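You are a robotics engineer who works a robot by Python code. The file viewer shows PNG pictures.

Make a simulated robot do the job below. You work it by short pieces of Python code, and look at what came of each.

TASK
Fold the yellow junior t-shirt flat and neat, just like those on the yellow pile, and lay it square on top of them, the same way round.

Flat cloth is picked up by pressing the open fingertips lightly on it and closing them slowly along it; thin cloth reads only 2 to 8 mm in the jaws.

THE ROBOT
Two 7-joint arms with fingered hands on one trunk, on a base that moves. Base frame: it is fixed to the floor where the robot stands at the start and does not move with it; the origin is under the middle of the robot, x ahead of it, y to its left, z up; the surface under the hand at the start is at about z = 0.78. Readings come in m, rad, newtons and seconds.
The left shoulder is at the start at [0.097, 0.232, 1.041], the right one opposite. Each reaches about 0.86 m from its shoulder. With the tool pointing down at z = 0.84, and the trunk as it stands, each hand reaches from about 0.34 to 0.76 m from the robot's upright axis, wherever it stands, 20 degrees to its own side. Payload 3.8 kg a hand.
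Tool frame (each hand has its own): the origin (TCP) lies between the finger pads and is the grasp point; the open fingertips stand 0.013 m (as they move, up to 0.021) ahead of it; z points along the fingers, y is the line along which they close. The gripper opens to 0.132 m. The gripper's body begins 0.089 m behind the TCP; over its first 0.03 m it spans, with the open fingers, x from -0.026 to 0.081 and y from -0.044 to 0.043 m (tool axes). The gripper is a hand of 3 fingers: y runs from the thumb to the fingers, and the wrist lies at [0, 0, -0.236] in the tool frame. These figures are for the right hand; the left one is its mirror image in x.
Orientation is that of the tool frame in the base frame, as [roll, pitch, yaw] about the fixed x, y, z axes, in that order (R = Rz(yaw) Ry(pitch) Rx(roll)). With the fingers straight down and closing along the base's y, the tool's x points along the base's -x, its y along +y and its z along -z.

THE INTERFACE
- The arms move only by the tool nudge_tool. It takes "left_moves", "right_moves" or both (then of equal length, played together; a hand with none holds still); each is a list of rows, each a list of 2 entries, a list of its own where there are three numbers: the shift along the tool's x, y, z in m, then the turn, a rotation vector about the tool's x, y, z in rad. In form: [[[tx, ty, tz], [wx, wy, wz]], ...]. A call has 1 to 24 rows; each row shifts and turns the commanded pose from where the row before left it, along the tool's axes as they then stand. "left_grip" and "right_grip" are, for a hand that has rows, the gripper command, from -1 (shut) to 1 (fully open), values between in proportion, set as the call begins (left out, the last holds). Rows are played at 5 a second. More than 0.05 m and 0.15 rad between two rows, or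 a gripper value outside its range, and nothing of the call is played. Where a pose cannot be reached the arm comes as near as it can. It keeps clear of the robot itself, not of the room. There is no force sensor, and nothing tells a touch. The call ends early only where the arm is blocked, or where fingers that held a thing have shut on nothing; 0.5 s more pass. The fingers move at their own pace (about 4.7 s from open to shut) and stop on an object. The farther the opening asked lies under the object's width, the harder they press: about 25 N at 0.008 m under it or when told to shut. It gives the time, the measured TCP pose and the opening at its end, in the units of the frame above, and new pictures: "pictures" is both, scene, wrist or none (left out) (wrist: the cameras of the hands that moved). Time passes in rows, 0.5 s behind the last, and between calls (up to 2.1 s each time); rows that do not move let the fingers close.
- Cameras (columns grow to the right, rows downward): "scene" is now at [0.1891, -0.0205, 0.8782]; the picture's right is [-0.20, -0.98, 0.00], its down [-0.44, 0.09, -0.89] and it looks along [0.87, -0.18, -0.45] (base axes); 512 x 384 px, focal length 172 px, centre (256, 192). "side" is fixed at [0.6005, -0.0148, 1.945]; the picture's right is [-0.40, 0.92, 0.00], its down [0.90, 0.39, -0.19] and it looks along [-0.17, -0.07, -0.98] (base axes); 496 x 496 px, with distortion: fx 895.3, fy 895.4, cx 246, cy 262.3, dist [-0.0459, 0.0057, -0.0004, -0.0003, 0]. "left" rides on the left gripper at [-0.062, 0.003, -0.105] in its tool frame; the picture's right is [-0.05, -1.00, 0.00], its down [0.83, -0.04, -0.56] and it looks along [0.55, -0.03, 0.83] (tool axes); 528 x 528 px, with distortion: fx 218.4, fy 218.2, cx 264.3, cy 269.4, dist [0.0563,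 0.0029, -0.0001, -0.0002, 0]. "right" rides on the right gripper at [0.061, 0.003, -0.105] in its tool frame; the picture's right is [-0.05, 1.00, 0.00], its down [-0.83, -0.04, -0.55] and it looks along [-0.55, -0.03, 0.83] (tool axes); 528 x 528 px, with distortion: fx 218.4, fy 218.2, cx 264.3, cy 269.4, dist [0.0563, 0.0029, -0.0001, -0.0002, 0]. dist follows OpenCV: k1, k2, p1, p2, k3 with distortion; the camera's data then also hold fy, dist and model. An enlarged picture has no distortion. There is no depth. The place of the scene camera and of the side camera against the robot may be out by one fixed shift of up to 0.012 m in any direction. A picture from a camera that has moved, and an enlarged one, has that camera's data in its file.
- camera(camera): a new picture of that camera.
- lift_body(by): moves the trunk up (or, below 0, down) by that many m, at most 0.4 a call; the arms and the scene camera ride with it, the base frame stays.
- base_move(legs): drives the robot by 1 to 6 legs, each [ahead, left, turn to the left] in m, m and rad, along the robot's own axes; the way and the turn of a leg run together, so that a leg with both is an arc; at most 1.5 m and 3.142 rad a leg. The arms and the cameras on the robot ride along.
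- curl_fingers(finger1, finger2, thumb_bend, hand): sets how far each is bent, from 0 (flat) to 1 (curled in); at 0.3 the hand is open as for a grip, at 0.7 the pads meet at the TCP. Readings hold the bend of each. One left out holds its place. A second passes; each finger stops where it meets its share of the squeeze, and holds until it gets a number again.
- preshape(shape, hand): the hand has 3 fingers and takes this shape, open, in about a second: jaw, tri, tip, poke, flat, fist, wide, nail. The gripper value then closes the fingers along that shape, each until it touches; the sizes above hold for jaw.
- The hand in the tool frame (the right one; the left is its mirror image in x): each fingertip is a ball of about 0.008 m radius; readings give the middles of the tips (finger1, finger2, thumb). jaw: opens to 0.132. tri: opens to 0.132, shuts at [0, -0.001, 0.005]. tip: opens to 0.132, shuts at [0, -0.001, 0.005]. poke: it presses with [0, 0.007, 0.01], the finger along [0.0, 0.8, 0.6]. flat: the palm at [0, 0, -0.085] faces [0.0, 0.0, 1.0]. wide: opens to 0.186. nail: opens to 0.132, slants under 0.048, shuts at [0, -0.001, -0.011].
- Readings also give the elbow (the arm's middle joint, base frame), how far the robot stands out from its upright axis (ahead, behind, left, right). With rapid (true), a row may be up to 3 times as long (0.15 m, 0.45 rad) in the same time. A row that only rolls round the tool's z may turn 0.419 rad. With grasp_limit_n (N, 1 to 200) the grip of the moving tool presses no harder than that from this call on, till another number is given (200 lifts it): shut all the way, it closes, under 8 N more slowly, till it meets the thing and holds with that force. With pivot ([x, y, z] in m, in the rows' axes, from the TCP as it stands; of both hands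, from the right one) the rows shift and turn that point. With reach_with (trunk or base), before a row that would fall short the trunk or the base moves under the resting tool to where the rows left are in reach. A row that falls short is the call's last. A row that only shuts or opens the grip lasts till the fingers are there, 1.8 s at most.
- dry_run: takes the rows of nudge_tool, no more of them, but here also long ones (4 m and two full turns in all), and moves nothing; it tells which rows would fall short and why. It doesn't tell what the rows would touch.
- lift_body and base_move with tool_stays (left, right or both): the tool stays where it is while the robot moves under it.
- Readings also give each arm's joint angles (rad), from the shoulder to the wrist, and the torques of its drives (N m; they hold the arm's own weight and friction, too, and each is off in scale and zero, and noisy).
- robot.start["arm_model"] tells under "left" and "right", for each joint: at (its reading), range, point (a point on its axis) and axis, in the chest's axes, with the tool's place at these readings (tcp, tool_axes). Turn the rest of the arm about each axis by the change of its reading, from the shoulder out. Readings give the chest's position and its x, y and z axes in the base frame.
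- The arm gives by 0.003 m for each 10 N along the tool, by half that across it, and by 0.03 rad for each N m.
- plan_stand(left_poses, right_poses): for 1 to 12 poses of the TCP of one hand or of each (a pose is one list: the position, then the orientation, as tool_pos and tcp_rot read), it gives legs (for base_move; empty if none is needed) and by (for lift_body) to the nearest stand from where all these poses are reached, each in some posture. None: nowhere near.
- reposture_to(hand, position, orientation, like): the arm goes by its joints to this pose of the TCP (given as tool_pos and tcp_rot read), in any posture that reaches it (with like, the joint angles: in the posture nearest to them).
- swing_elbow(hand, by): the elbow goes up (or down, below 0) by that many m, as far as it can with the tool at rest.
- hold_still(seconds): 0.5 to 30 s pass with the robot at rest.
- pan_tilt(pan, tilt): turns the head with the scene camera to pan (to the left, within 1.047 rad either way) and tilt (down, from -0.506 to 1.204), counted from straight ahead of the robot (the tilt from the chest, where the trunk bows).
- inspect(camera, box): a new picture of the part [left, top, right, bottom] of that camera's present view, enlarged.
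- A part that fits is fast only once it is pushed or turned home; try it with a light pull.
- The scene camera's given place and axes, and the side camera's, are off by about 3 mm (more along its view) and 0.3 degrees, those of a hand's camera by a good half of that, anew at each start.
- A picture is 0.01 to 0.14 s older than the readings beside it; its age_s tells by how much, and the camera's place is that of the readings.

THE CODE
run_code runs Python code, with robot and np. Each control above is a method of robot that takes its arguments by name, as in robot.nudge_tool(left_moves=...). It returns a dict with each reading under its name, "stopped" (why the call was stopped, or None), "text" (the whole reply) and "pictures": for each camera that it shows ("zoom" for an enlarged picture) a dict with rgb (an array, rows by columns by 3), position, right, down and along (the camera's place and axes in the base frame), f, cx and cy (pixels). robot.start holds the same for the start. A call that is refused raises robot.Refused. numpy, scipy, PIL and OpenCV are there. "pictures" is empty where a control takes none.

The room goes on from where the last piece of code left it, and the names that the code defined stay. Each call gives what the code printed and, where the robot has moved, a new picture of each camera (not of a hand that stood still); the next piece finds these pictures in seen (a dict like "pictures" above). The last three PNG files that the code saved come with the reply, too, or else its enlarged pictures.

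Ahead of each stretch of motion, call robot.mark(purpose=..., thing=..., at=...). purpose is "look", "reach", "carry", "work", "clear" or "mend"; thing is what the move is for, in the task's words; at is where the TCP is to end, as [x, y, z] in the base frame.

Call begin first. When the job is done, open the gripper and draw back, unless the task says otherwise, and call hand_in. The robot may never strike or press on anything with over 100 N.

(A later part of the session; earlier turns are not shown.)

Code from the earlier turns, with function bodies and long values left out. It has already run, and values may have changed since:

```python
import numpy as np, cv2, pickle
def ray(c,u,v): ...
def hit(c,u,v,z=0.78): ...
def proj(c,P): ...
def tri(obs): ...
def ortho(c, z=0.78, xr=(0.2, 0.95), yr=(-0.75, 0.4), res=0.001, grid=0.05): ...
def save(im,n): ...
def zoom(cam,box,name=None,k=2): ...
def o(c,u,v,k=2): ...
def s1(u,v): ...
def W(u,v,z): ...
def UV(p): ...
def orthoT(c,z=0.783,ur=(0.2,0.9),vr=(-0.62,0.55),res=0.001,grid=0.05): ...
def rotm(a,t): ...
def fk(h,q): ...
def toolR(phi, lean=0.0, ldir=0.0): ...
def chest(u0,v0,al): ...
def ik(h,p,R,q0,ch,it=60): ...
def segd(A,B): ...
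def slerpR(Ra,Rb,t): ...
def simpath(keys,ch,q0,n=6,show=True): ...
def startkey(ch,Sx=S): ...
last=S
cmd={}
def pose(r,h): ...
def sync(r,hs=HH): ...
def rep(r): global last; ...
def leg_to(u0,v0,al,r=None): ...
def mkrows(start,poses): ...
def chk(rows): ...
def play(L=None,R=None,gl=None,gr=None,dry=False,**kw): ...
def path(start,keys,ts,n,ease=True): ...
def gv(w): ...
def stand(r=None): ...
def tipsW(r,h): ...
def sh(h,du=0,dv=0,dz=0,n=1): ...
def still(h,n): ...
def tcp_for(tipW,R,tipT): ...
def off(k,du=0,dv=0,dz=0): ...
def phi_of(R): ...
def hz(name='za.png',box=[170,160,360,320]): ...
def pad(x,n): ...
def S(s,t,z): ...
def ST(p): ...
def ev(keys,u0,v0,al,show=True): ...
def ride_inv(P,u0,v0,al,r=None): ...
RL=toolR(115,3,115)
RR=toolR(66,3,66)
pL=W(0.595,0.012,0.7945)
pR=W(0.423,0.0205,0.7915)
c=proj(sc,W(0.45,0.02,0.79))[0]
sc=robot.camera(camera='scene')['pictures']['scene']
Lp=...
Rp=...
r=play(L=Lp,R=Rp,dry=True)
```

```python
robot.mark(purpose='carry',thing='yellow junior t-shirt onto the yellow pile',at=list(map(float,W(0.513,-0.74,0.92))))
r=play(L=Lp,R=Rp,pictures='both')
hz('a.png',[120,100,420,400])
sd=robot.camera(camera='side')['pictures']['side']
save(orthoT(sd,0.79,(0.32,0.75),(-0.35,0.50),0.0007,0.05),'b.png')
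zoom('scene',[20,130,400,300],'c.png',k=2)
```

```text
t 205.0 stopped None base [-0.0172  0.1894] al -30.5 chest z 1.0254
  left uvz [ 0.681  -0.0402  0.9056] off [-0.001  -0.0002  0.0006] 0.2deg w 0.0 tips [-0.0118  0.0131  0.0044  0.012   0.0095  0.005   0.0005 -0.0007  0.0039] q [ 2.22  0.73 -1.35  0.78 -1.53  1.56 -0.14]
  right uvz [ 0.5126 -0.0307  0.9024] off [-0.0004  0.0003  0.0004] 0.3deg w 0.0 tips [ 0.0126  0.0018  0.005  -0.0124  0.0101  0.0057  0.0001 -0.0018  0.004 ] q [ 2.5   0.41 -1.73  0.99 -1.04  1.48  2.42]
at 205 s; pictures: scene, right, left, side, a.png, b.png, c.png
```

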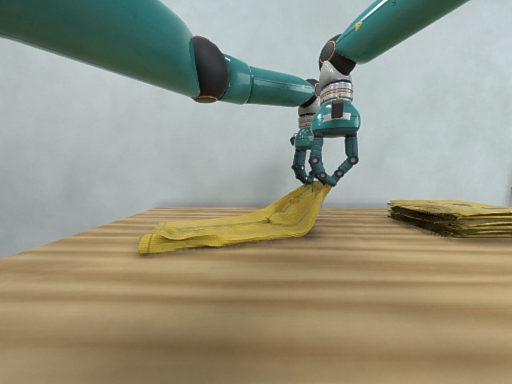

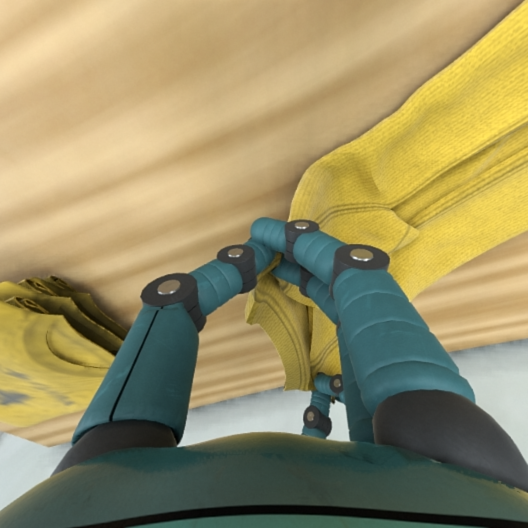

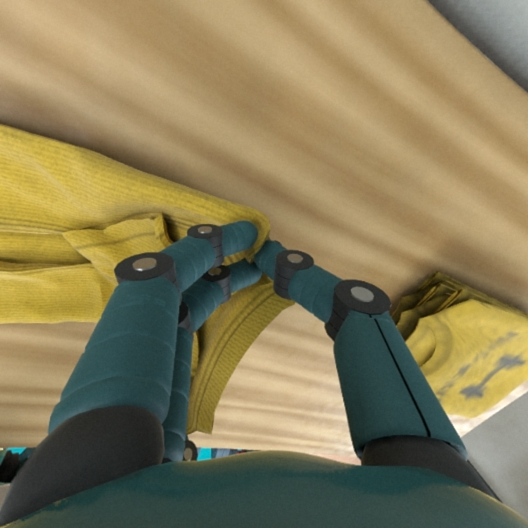

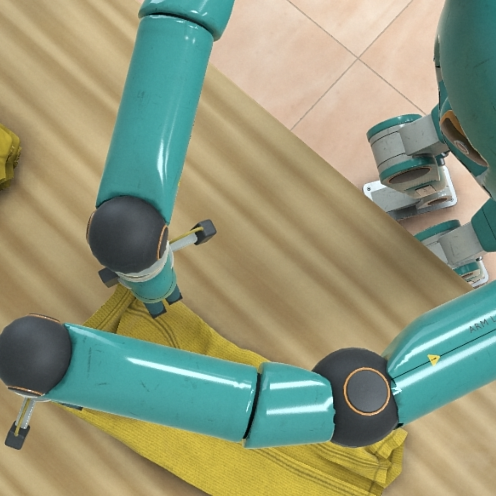

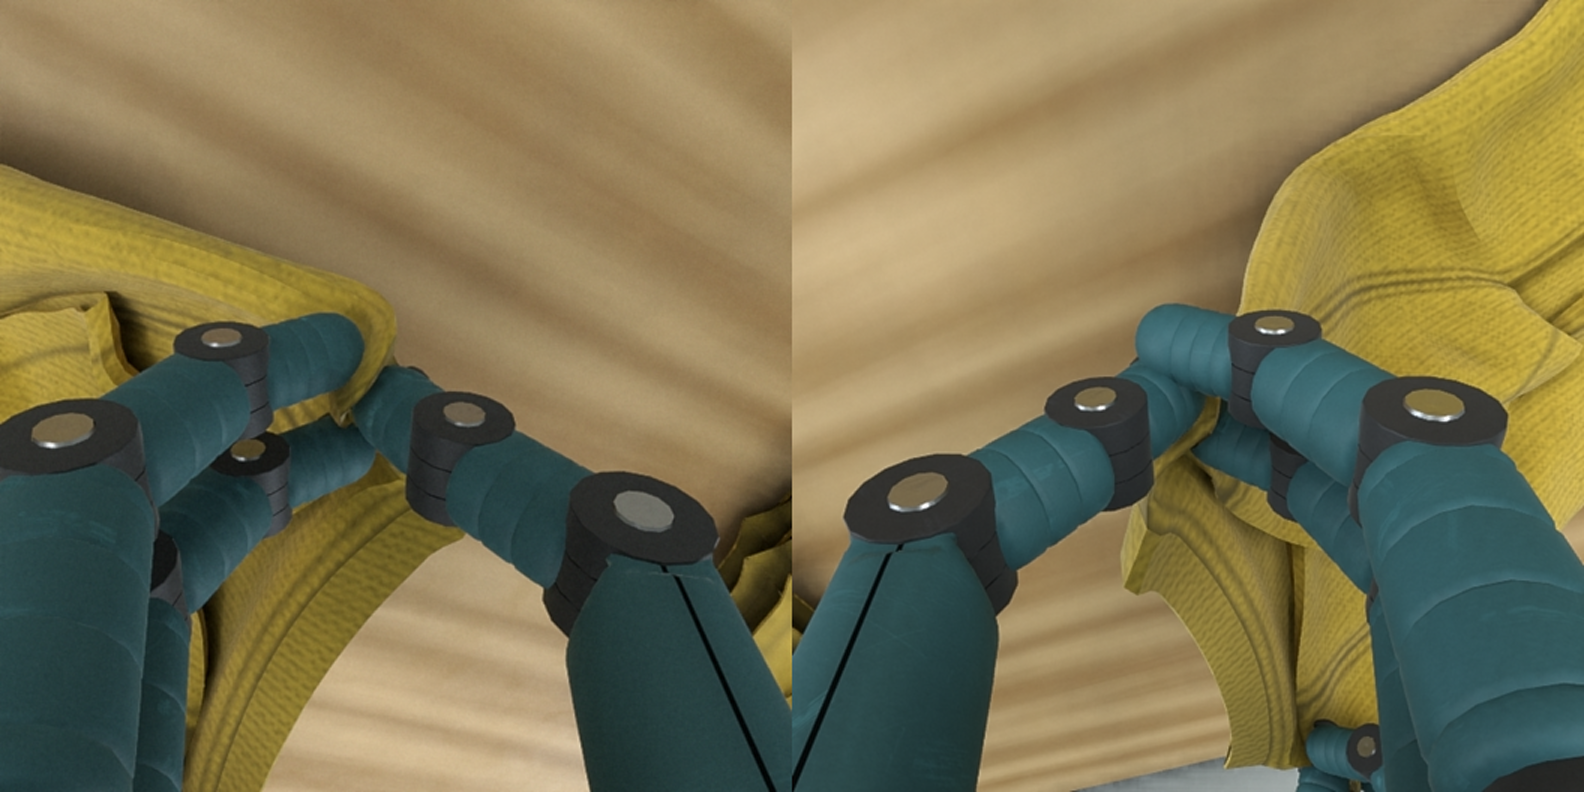

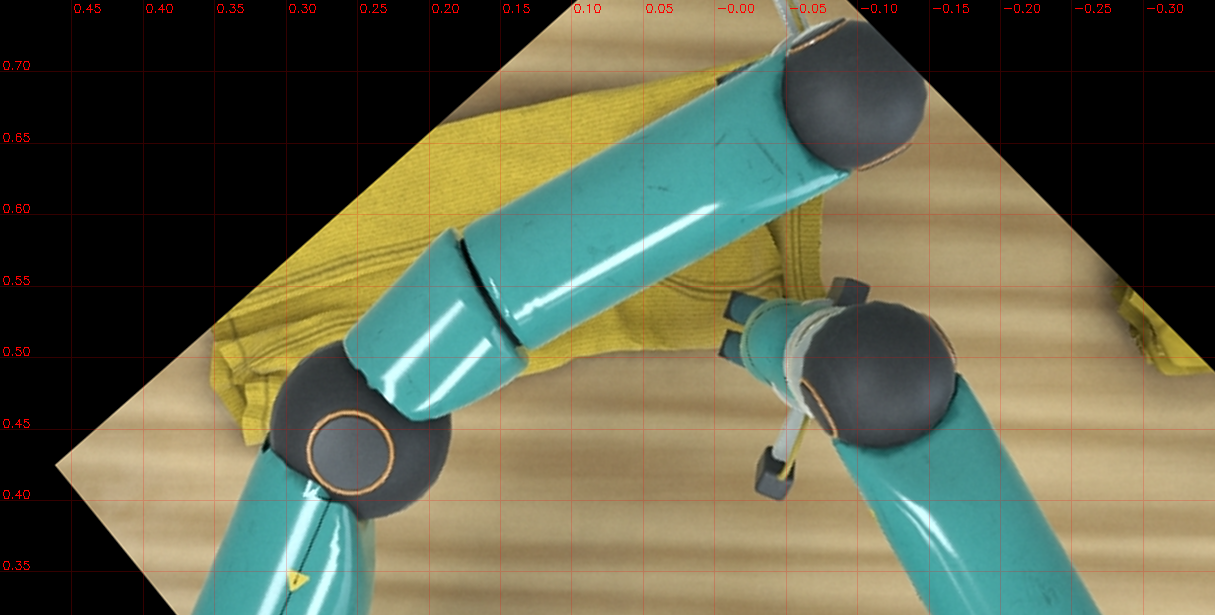

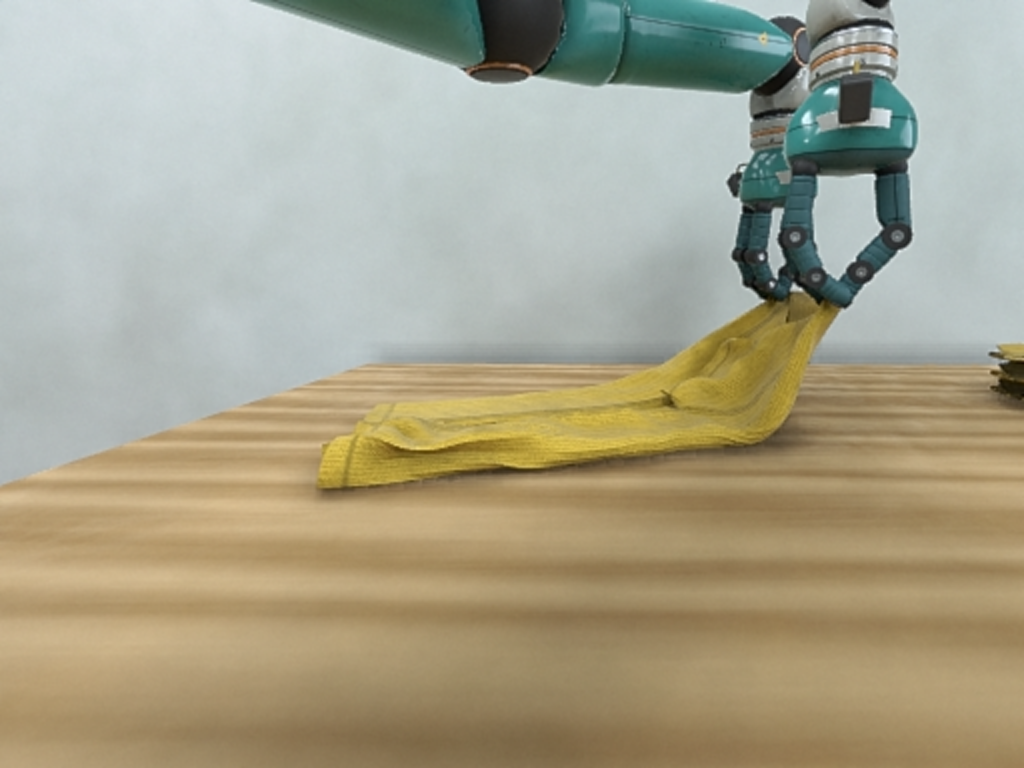

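```python
rep(last)
robot.mark(purpose='carry',thing='yellow junior t-shirt onto the yellow pile',at=list(map(float,W(0.513,-0.74,0.92))))
r=robot.base_move(legs=[leg_to(-0.017,-0.08,-30.5)]); sync(r); rep(r)
rc=robot.camera(camera='right')['pictures']['right']; lc=robot.camera(camera='left')['pictures']['left']; sc=robot.camera(camera='scene')['pictures']['scene']
P1={'l':lc,'r':rc,'s':sc}
save(np.concatenate([orthoT(c,0.835,(0.44,0.76),(-0.62,-0.1),0.0005,0.02) for c in (lc,rc)],0),'a.png')
sd=robot.camera(camera='side')['pictures']['side']
save(orthoT(sd,0.79,(0.32,0.78),(-0.45,0.25),0.0007,0.05),'b.png')
zoom('scene',[60,130,460,310],'c.png',k=2)
```

```text
t 205.0 stopped None base [-0.0172  0.1894] al -30.5 chest z 1.0254
  left uvz [ 0.681  -0.0402  0.9056] off [-0.001  -0.0002  0.0006] 0.2deg w 0.0 tips [-0.0118  0.0131  0.0044  0.012   0.0095  0.005   0.0005 -0.0007  0.0039] q [ 2.22  0.73 -1.35  0.78 -1.53  1.56 -0.14]
  right uvz [ 0.5126 -0.0307  0.9024] off [-0.0004  0.0003  0.0004] 0.3deg w 0.0 tips [ 0.0126  0.0018  0.005  -0.0124  0.0101  0.0057  0.0001 -0.0018  0.004 ] q [ 2.5   0.41 -1.73  0.99 -1.04  1.48  2.42]
t 208.1 stopped None base [-0.0186 -0.0762] al -29.9 chest z 1.0259
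  left uvz [ 0.684  -0.3065  0.9046] off [0. 0. 0.] 0.0deg w 0.0 tips [-0.0118  0.0131  0.0044  0.012   0.0095  0.005   0.0005 -0.0007  0.0039] q [ 2.22  0.74 -1.35  0.78 -1.53  1.56 -0.14]
  right uvz [ 0.515  -0.2977  0.9024] off [0. 0. 0.] 0.0deg w 0.0 tips [ 0.0126  0.0018  0.005  -0.0124  0.0101  0.0057  0.0001 -0.0018  0.004 ] q [ 2.5   0.42 -1.73  0.99 -1.04  1.48  2.42]
at 208 s; pictures: scene, right, left, side, a.png, b.png, c.png
```

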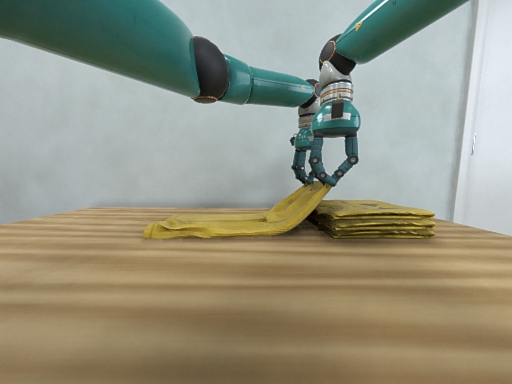

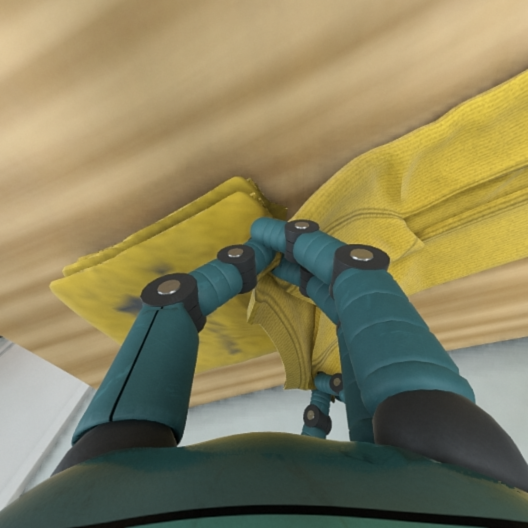

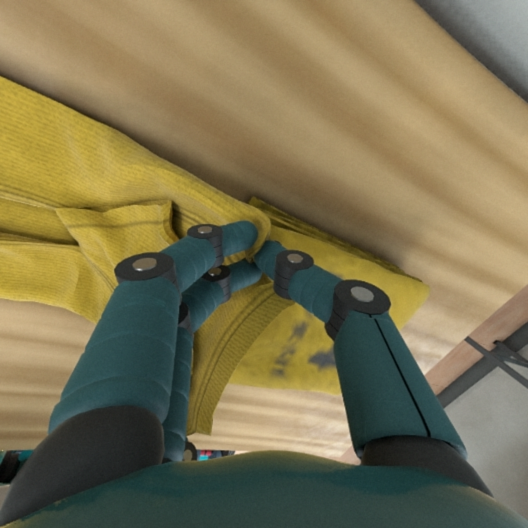

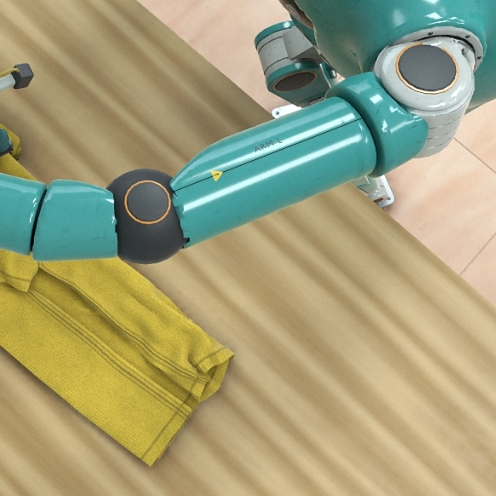

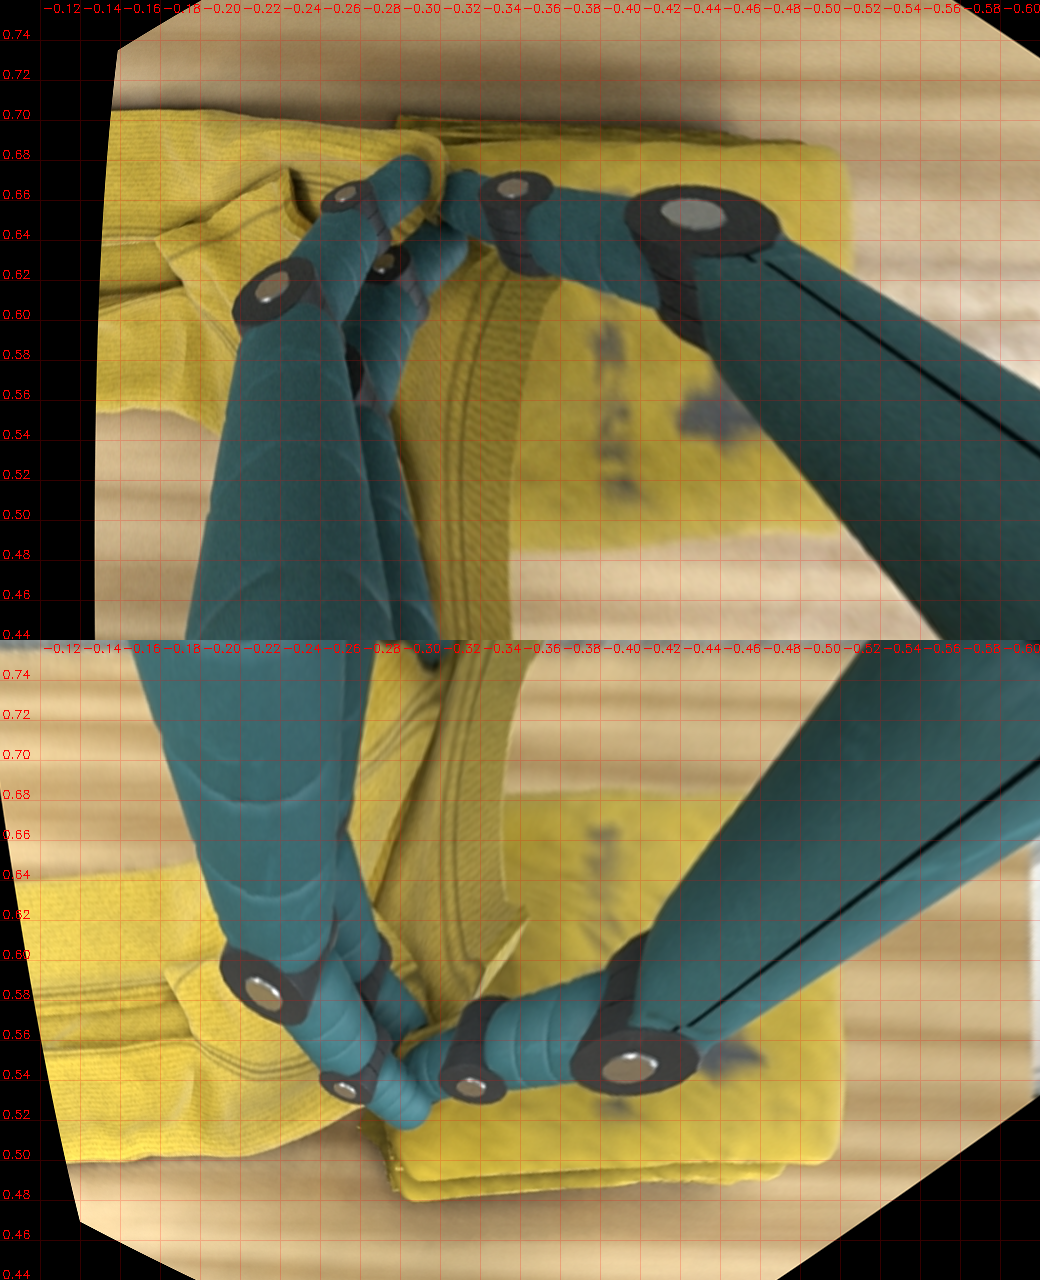

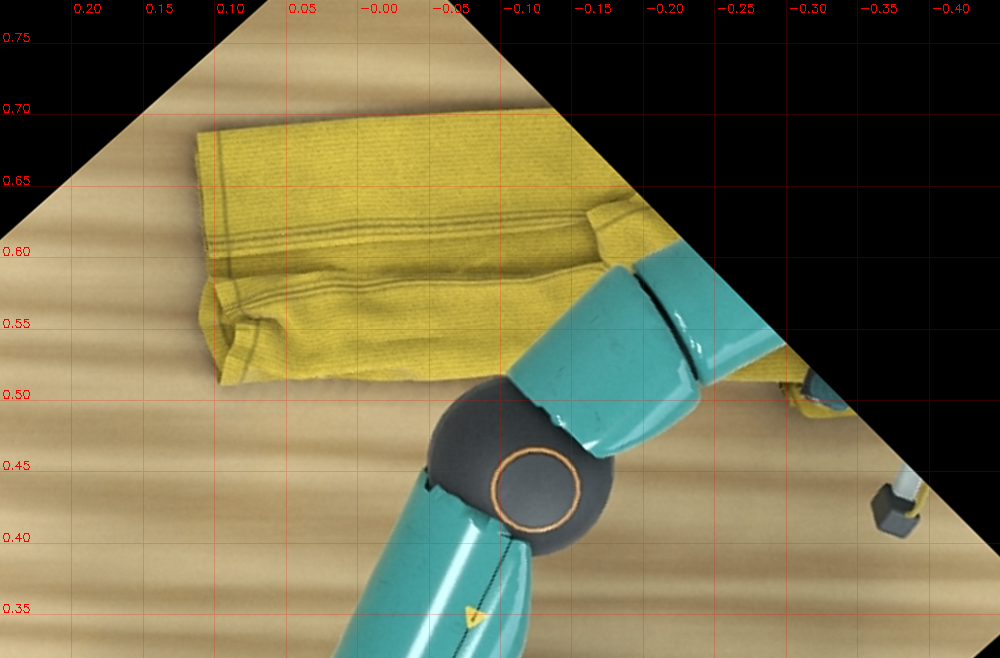

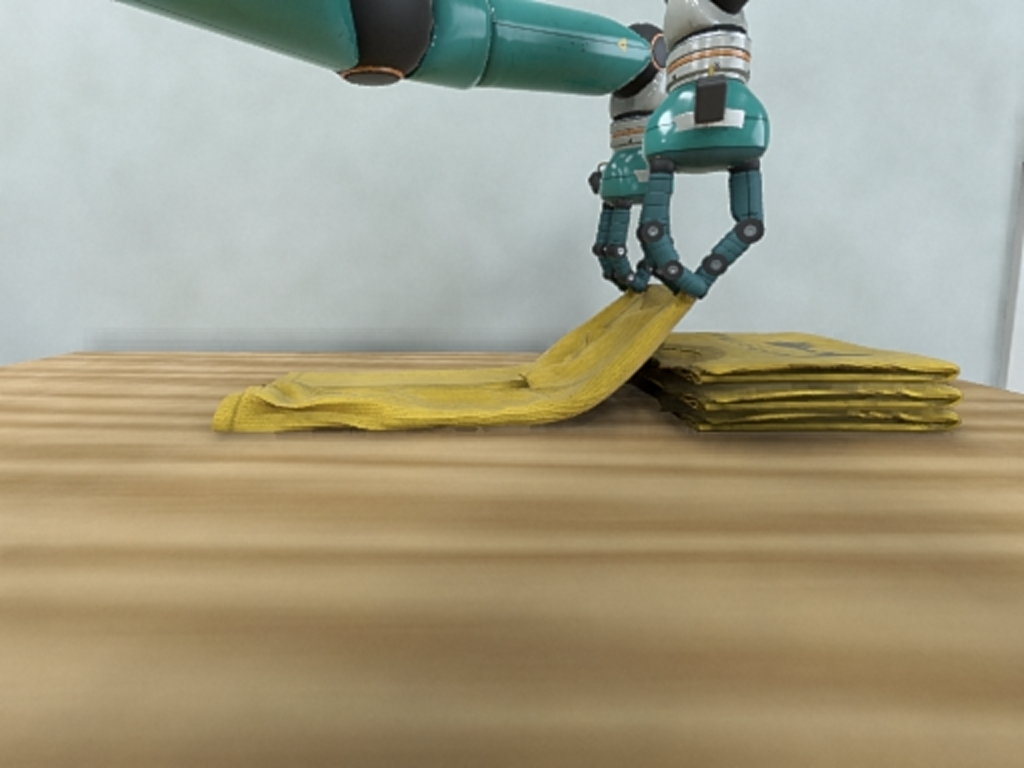

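```python
zs=zoom('scene',[315,180,445,250],'a.png',k=2)
zr=zoom('right',[30,150,300,400],'b.png',k=2)
zl=zoom('left',[220,170,450,410],'c.png',k=2)
print(zs['rgb'].shape,zr['rgb'].shape,zl['rgb'].shape)
P1.update(zs=zs,zr=zr,zl=zl)
```

```text
(384, 512, 3) (528, 528, 3) (528, 528, 3)
at 208 s; pictures: a.png, b.png, c.png
```

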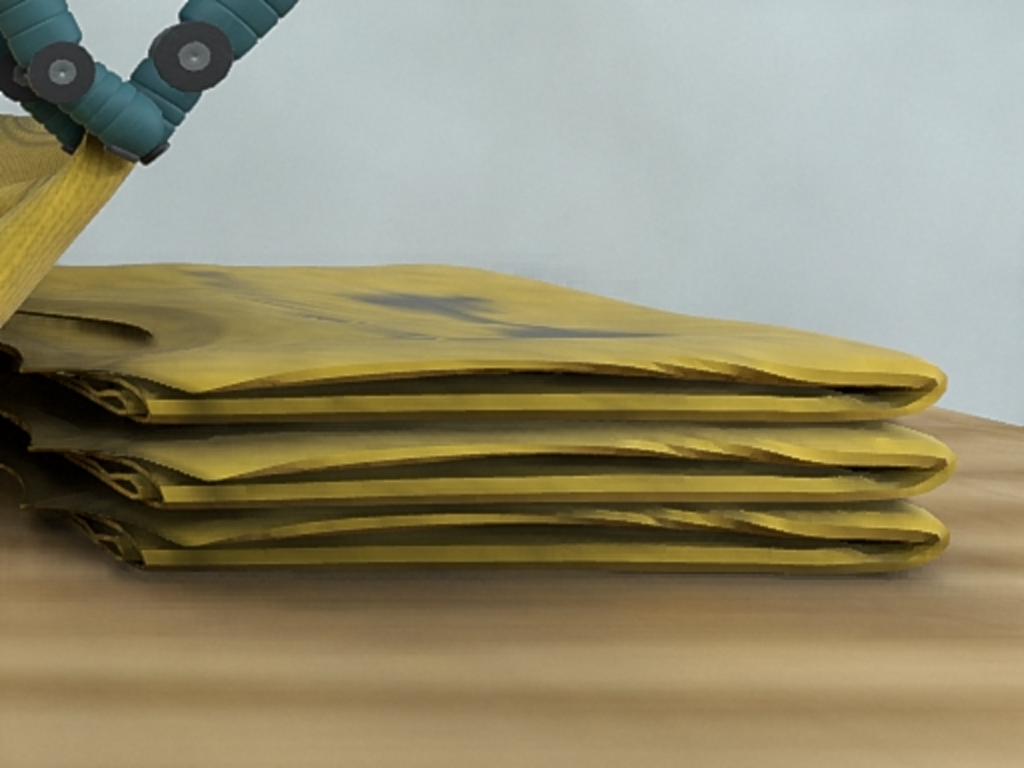

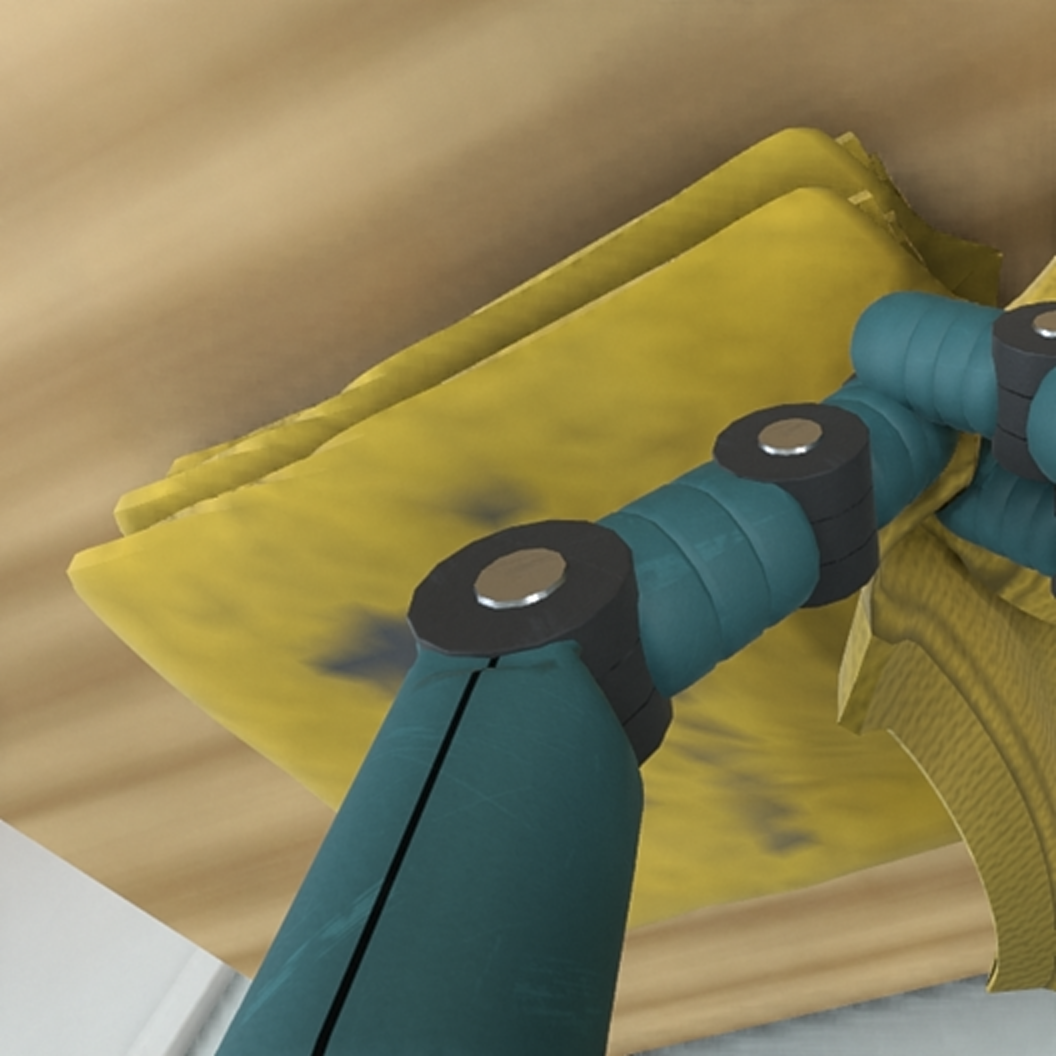

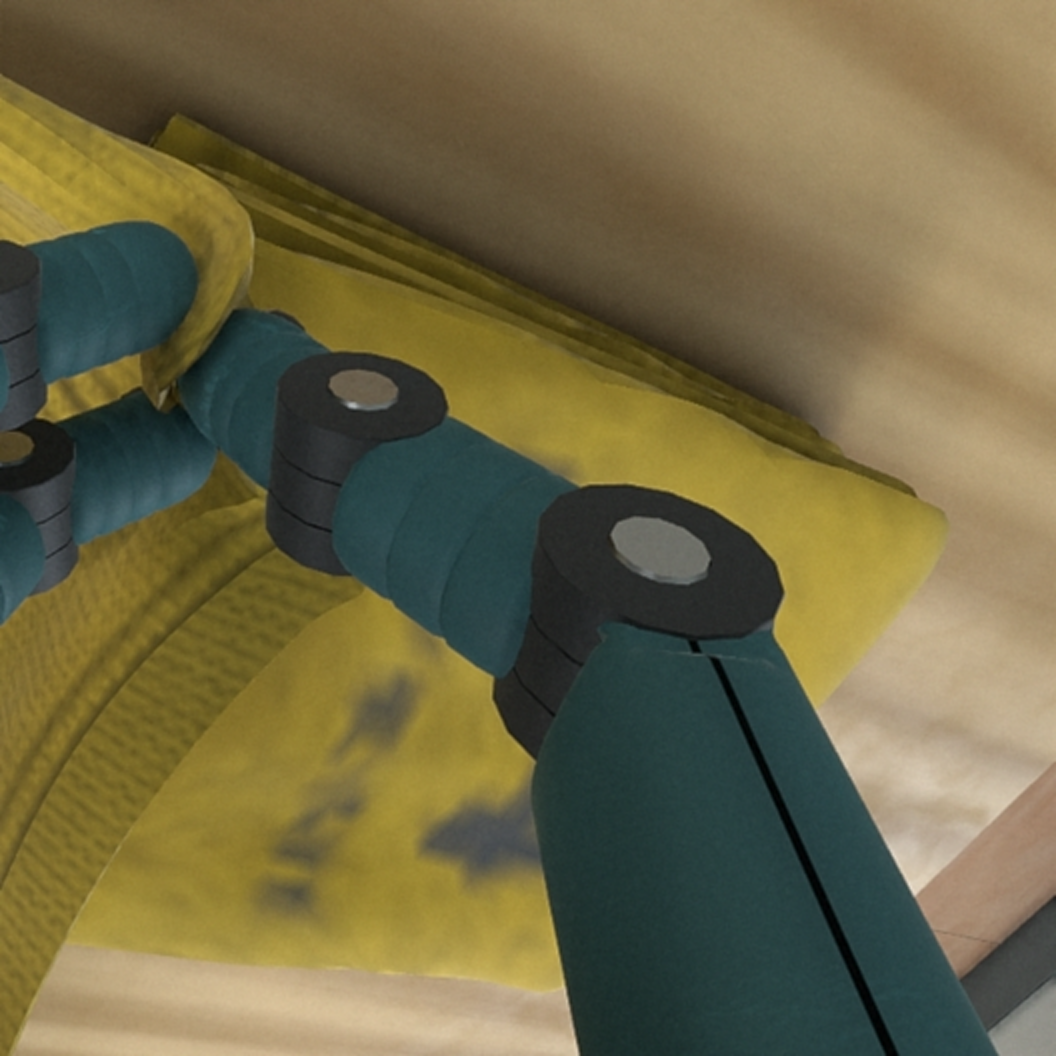

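```python
def T2(*a):
    P,res=tri([(c,x/2,y/2) for c,x,y in a]); print(np.round(UV(P),4),res); return P
print('near fold corner'); T2((zs,945,382),(zr,70,572))
print('near shoulder corner'); T2((zs,195,390),(zr,805,188))
print('near hem corner'); T2((zs,148,403),(zr,868,196))
print('print dot'); T2((zr,490,500),(zl,287,895))
print('print blob'); T2((zr,362,655),(zl,520,850))
for n,c,x,y,z in [('far fold corner',zl,948,522,0.828),('far edge',zl,330,268,0.832),('far edge',zl,690,402,0.833),('far hem bottom',zl,178,115,0.785),('near edge L',zl,300,968,0.834),('near edge L',zl,540,990,0.834),('far edge R',zr,800,885,0.834),('table end',zr,100,883,0.78),('table end',zl,960,860,0.78)]:
    print(n,np.round(UV(hit(c,x/2,y/2,z)),4))
print('bottom near edge',np.round(UV(hit(zs,500/2,568/2,0.781)),4), np.round(UV(hit(zs,145/2,568/2,0.781)),4))
print('table end scene',np.round(UV(hit(sc,500,232,0.78)),3))
```

```text
near fold corner
[ 0.5031 -0.5092  0.8344] [array([ 8.6, -4.2]), array([10.9, -2. ])]
near shoulder corner
[ 0.4926 -0.3044  0.8337] [array([9.7, 0. ]), array([11.7,  0.4])]
near hem corner
[ 0.4995 -0.2954  0.8284] [array([8.2, 0.5]), array([9.8, 0.4])]
print dot
[ 0.5232 -0.4048  0.8397] [array([-2.9,  2. ]), array([-2.2, -1.8])]
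print blob
[ 0.5513 -0.4688  0.8355] [array([-1.7,  1.3]), array([-1.3, -1.2])]
far fold corner [ 0.6834 -0.5279  0.828 ]
far edge [ 0.6865 -0.3394  0.832 ]
far edge [ 0.6885 -0.431   0.833 ]
far hem bottom [ 0.6961 -0.308   0.785 ]
near edge L [ 0.4857 -0.4299  0.834 ]
near edge L [ 0.4913 -0.5167  0.834 ]
far edge R [ 0.6866 -0.4091  0.834 ]
table end [ 0.6405 -0.7251  0.78  ]
table end [ 0.5392 -0.7372  0.78  ]
bottom near edge [ 0.5075 -0.3926  0.781 ] [ 0.5099 -0.2975  0.781 ]
table end scene [ 0.543 -0.712  0.78 ]
at 208 s; pictures: none, as the robot has not moved
```

```python
sd=robot.camera(camera='side')['pictures']['side']
z=zoom('side',[220,0,450,230],'a.png',k=2)
b=np.array([-0.0186,-0.0762])
for n,(x,y) in [('foot corner',(272,110)),('foot corner2',(392,203)),('foot corner3',(380,207)),('knee',(270,90))]:
    for zz in (0.02,0.3):
        q=UV(hit(sd,x,y,zz))[:2]; d=q-b; a=np.radians(29.9); print(n,zz,np.round(q,3),'robot frame',np.round([d[0]*np.cos(a)-d[1]*np.sin(a),d[0]*np.sin(a)+d[1]*np.cos(a)],3))
print(last['stands out'], robot.start['stands out'])
s0=robot.start['pictures']['scene']; save(cv2.resize(s0['rgb'],None,fx=2,fy=2),'b.png')
```

```text
foot corner 0.02 [ 0.001 -0.259] robot frame [ 0.108 -0.149]
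foot corner 0.3 [ 0.084 -0.196] robot frame [ 0.149 -0.052]
foot corner2 0.02 [-0.014  0.083] robot frame [-0.075  0.141]
foot corner2 0.3 [0.072 0.097] robot frame [-0.008  0.195]
foot corner3 0.02 [0.011 0.069] robot frame [-0.047  0.141]
foot corner3 0.3 [0.093 0.085] robot frame [0.017 0.195]
knee 0.02 [-0.032 -0.294] robot frame [ 0.097 -0.196]
knee 0.3 [ 0.056 -0.226] robot frame [ 0.14  -0.092]
[0.76, 0.28, 0.35, 0.3] [0.58, 0.28, 0.43, 0.53]
at 208 s; pictures: a.png, b.png
```

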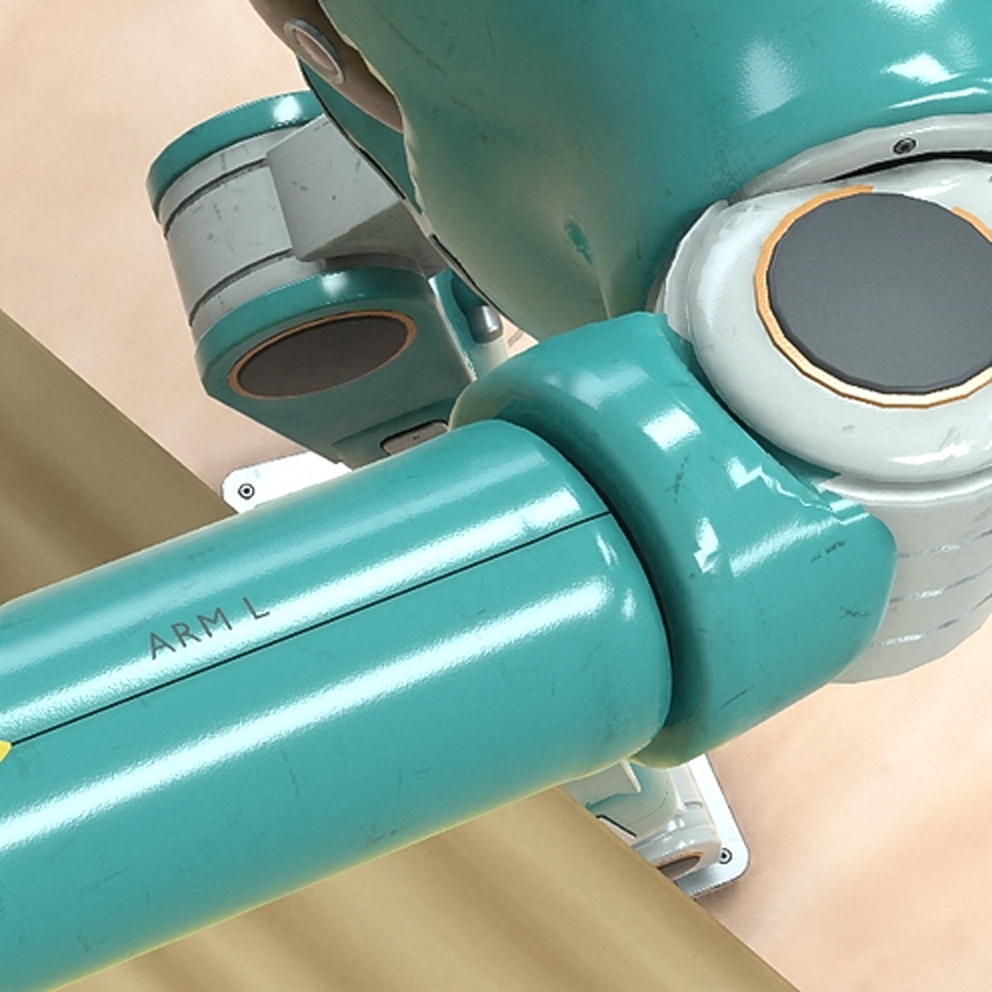

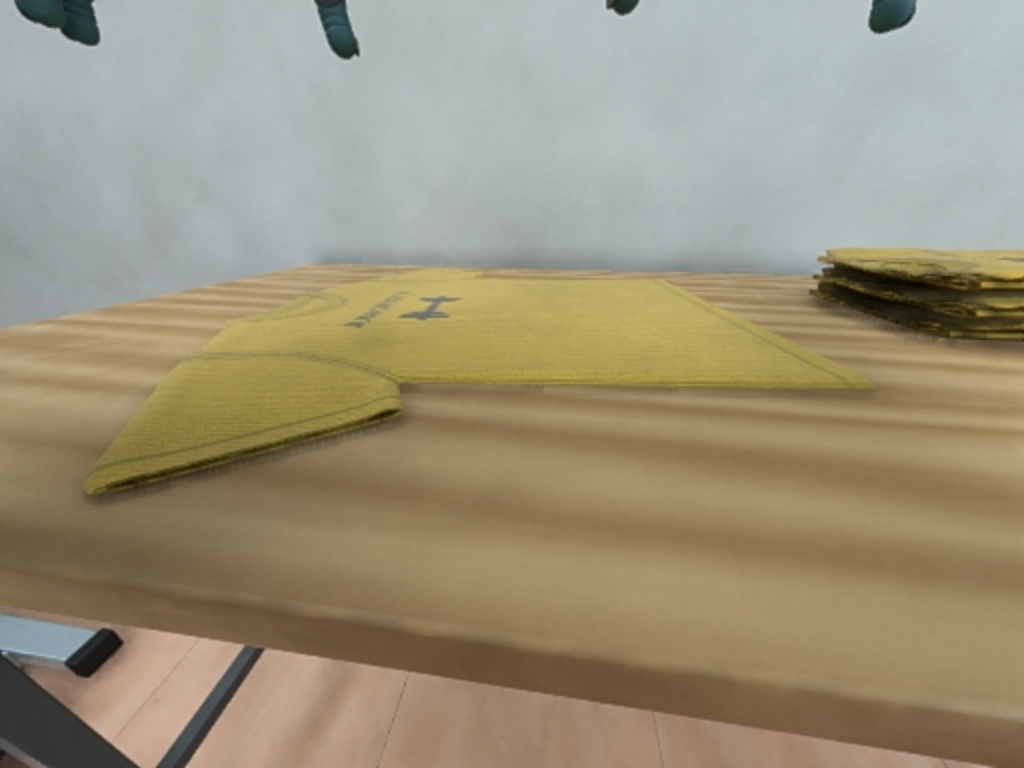

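```python
r=robot.base_move(legs=[leg_to(-0.031,-0.466,-30)]); sync(r); rep(r)
rc=robot.camera(camera='right')['pictures']['right']; lc=robot.camera(camera='left')['pictures']['left']; sc=robot.camera(camera='scene')['pictures']['scene']
save(np.concatenate([orthoT(c,0.845,(0.44,0.76),(-0.76,-0.2),0.0005,0.02) for c in (lc,rc)],0),'a.png')
sd=robot.camera(camera='side')['pictures']['side']
save(orthoT(sd,0.84,(0.42,0.70),(-0.42,-0.1),0.0004,0.02),'b.png')
zoom('scene',[90,140,370,280],'c.png',k=2)
```

```text
t 212.0 stopped None base [-0.0302 -0.4711] al -30.0 chest z 1.0257
  left uvz [ 0.6694 -0.6969  0.9045] off [0. 0. 0.] 0.0deg w 0.0 tips [-0.0118  0.0131  0.0044  0.012   0.0095  0.005   0.0005 -0.0007  0.0039] q [ 2.22  0.74 -1.35  0.78 -1.53  1.56 -0.14]
  right uvz [ 0.5004 -0.6881  0.9023] off [0. 0. 0.] 0.0deg w 0.0 tips [ 0.0126  0.0018  0.005  -0.0124  0.0101  0.0057  0.0001 -0.0018  0.004 ] q [ 2.5   0.42 -1.73  0.99 -1.04  1.48  2.42]
at 212 s; pictures: scene, right, left, side, a.png, b.png, c.png
```

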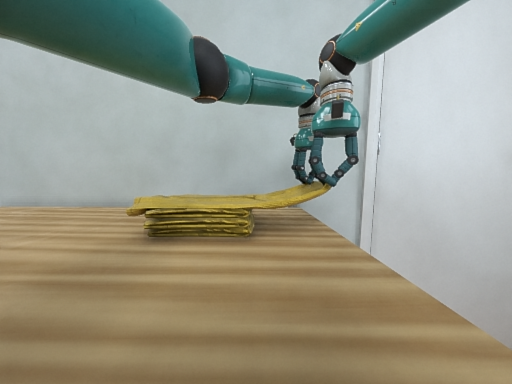

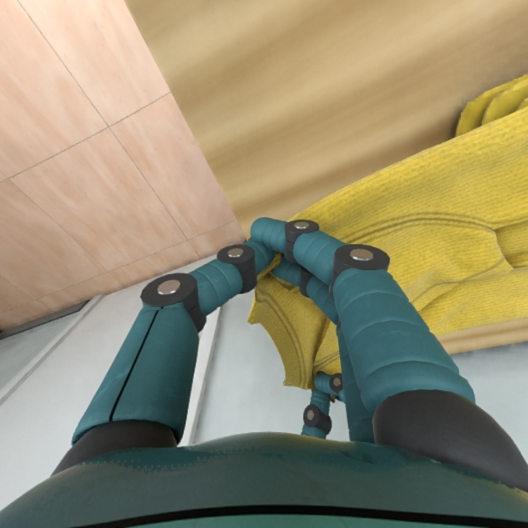

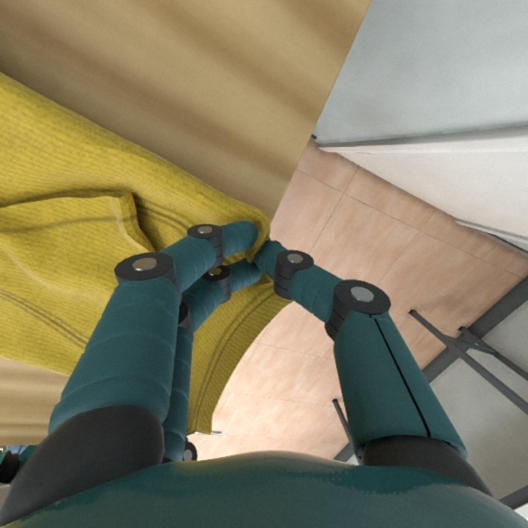

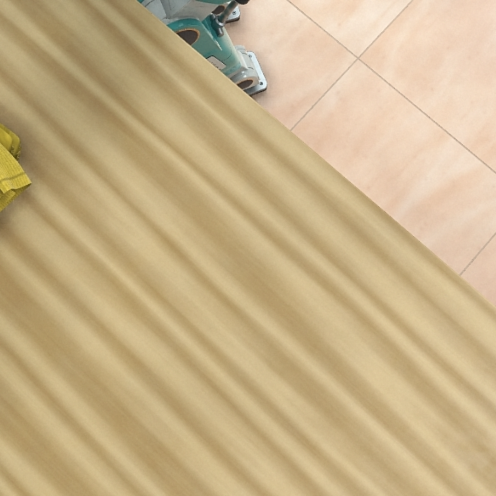

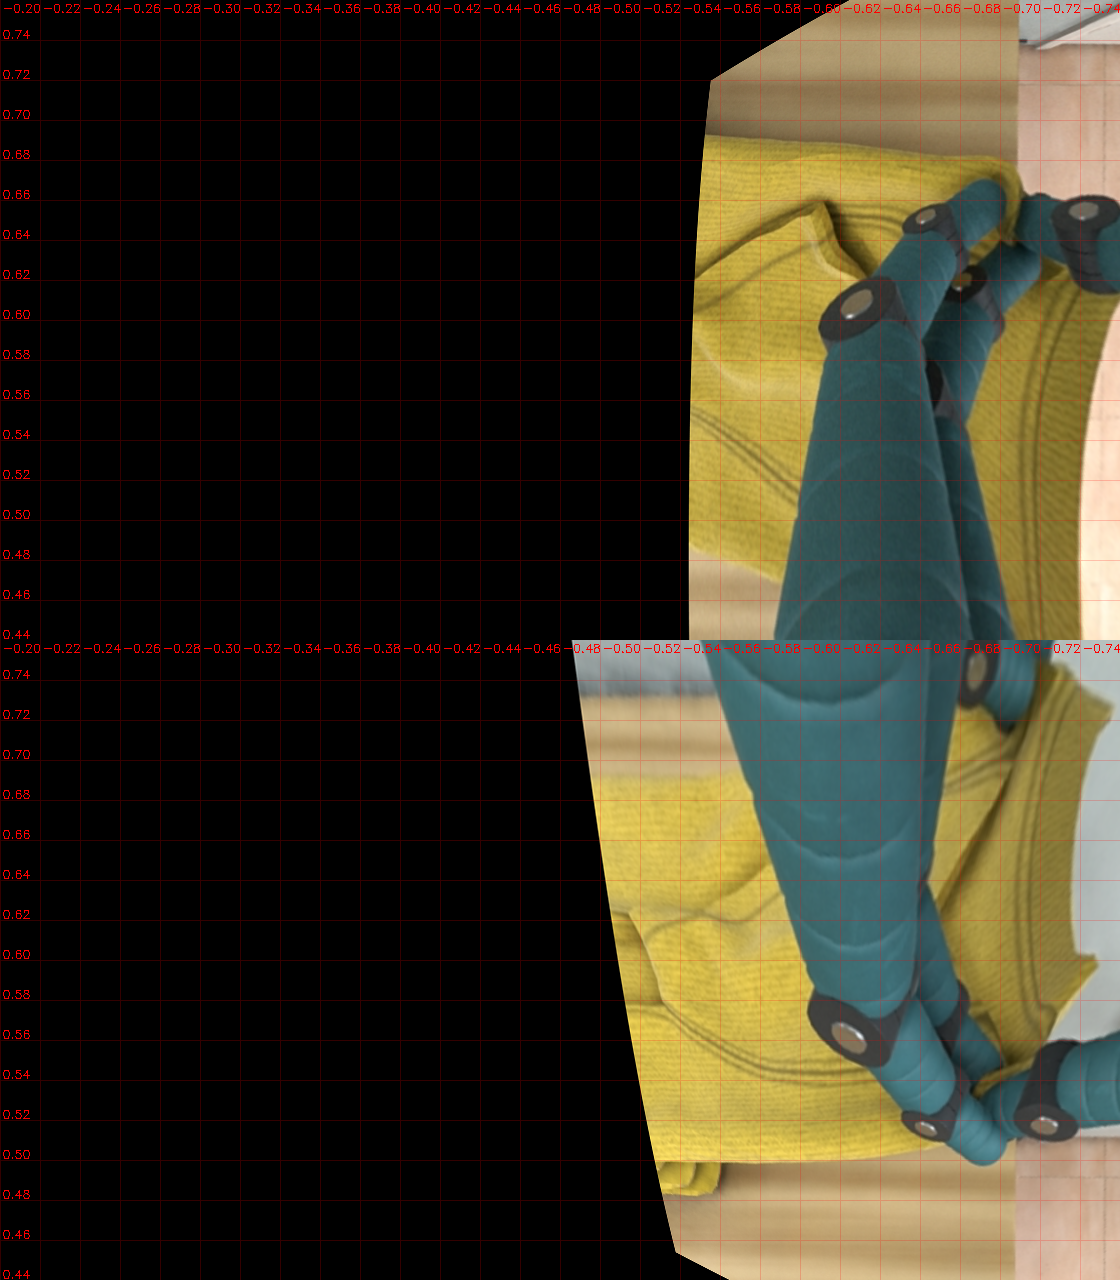

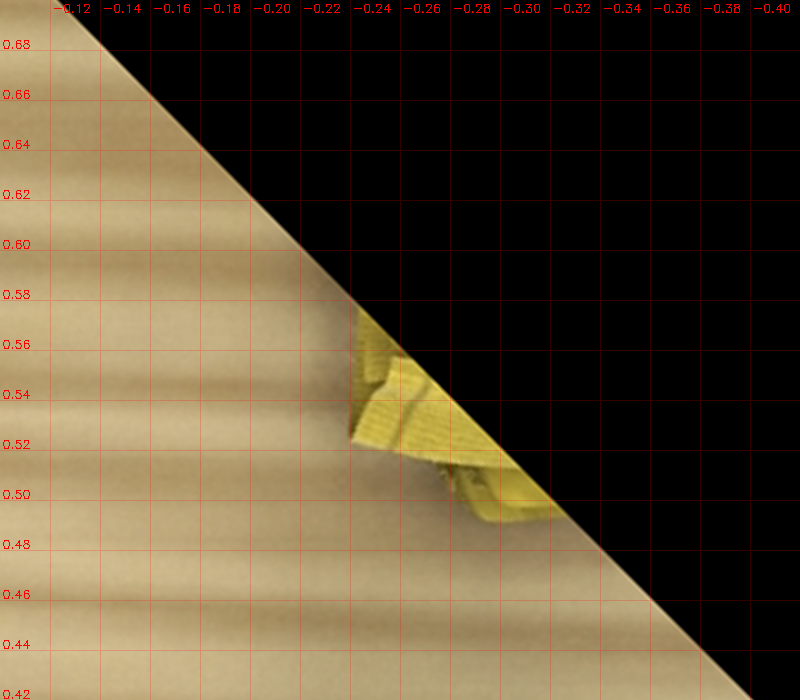

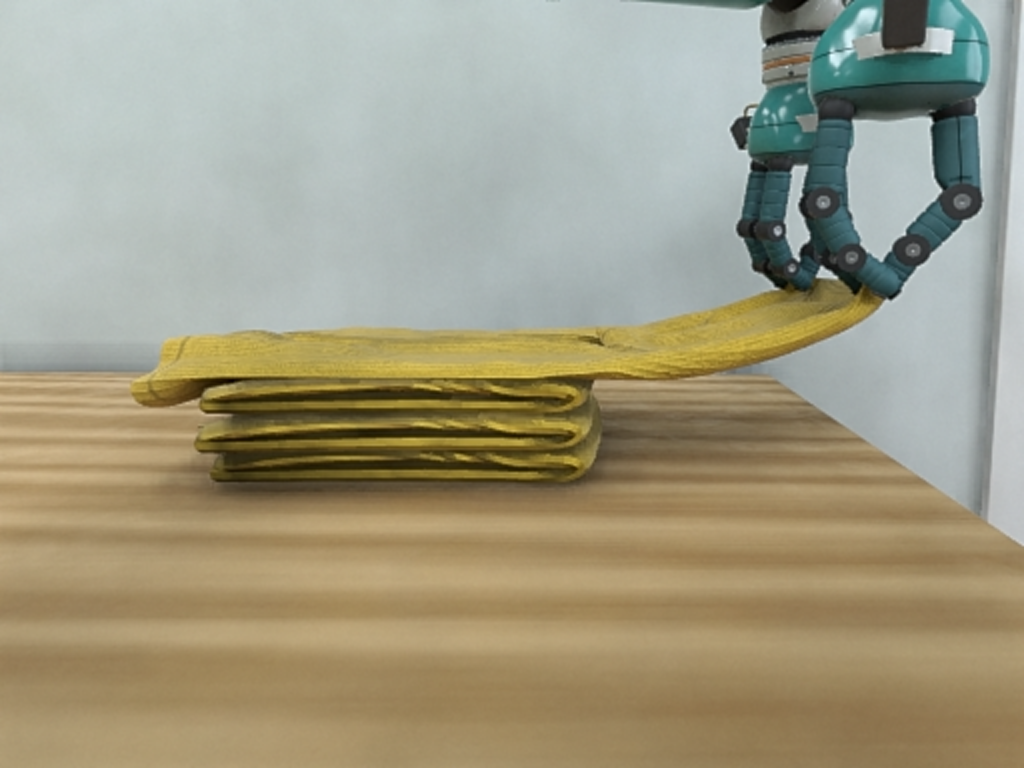

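```python
Lp=path(cmd['left'],[(W(0.667,-0.731,0.9045),toolR(111,12,-40))],[1],6)
Rp=path(cmd['right'],[(W(0.498,-0.731,0.9023),toolR(70))],[1],6)
r=play(L=Lp,R=Rp,dry=True)
if 'every row' in r['text']:
    r=play(L=Lp,R=Rp,pictures='both')
    rc=robot.camera(camera='right')['pictures']['right']; lc=robot.camera(camera='left')['pictures']['left']
    save(np.concatenate([orthoT(c,0.845,(0.44,0.76),(-0.76,-0.46),0.0005,0.02) for c in (lc,rc)],1),'a.png')
    sd=robot.camera(camera='side')['pictures']['side']
    save(orthoT(zoom('side',[0,110,110,220]),0.84,(0.46,0.60),(-0.36,-0.22),0.0002,0.01),'b.png')
    zoom('scene',[110,160,290,260],'c.png',k=2)
```

```text
[(np.float64(0.00712777276977209), np.float64(0.008610674609810427)), (np.float64(0.008953026417792009), np.float64(0.001012495747586672))]
every row is in reach
left fingertips at the last pose, as now bent (base frame): [[0.416, -0.891, 0.899], [0.392, -0.895, 0.897], [0.404, -0.905, 0.901]]
right fingertips at the last pose, as now bent (base frame): [[0.234, -0.842, 0.898], [0.259, -0.85, 0.896], [0.242, -0.852, 0.898]]
t 214.0 stopped None base [-0.0302 -0.4713] al -30.0 chest z 1.0257
  left uvz [ 0.6671 -0.7308  0.9046] off [0.0001 0.0002 0.0001] 0.1deg w 0.0 tips [-0.0118  0.0131  0.0044  0.012   0.0095  0.005   0.0005 -0.0007  0.0039] q [ 2.23  0.63 -1.35  0.64 -1.54  1.52 -0.18]
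  right uvz [ 0.4981 -0.7312  0.9027] off [ 0.0001 -0.0002  0.0004] 0.3deg w 0.0 tips [ 0.0126  0.0018  0.005  -0.0124  0.0101  0.0057  0.0001 -0.0018  0.004 ] q [ 2.48  0.5  -1.74  1.01 -1.05  1.49  2.36]
at 214 s; pictures: scene, right, left, side, a.png, b.png, c.png
```

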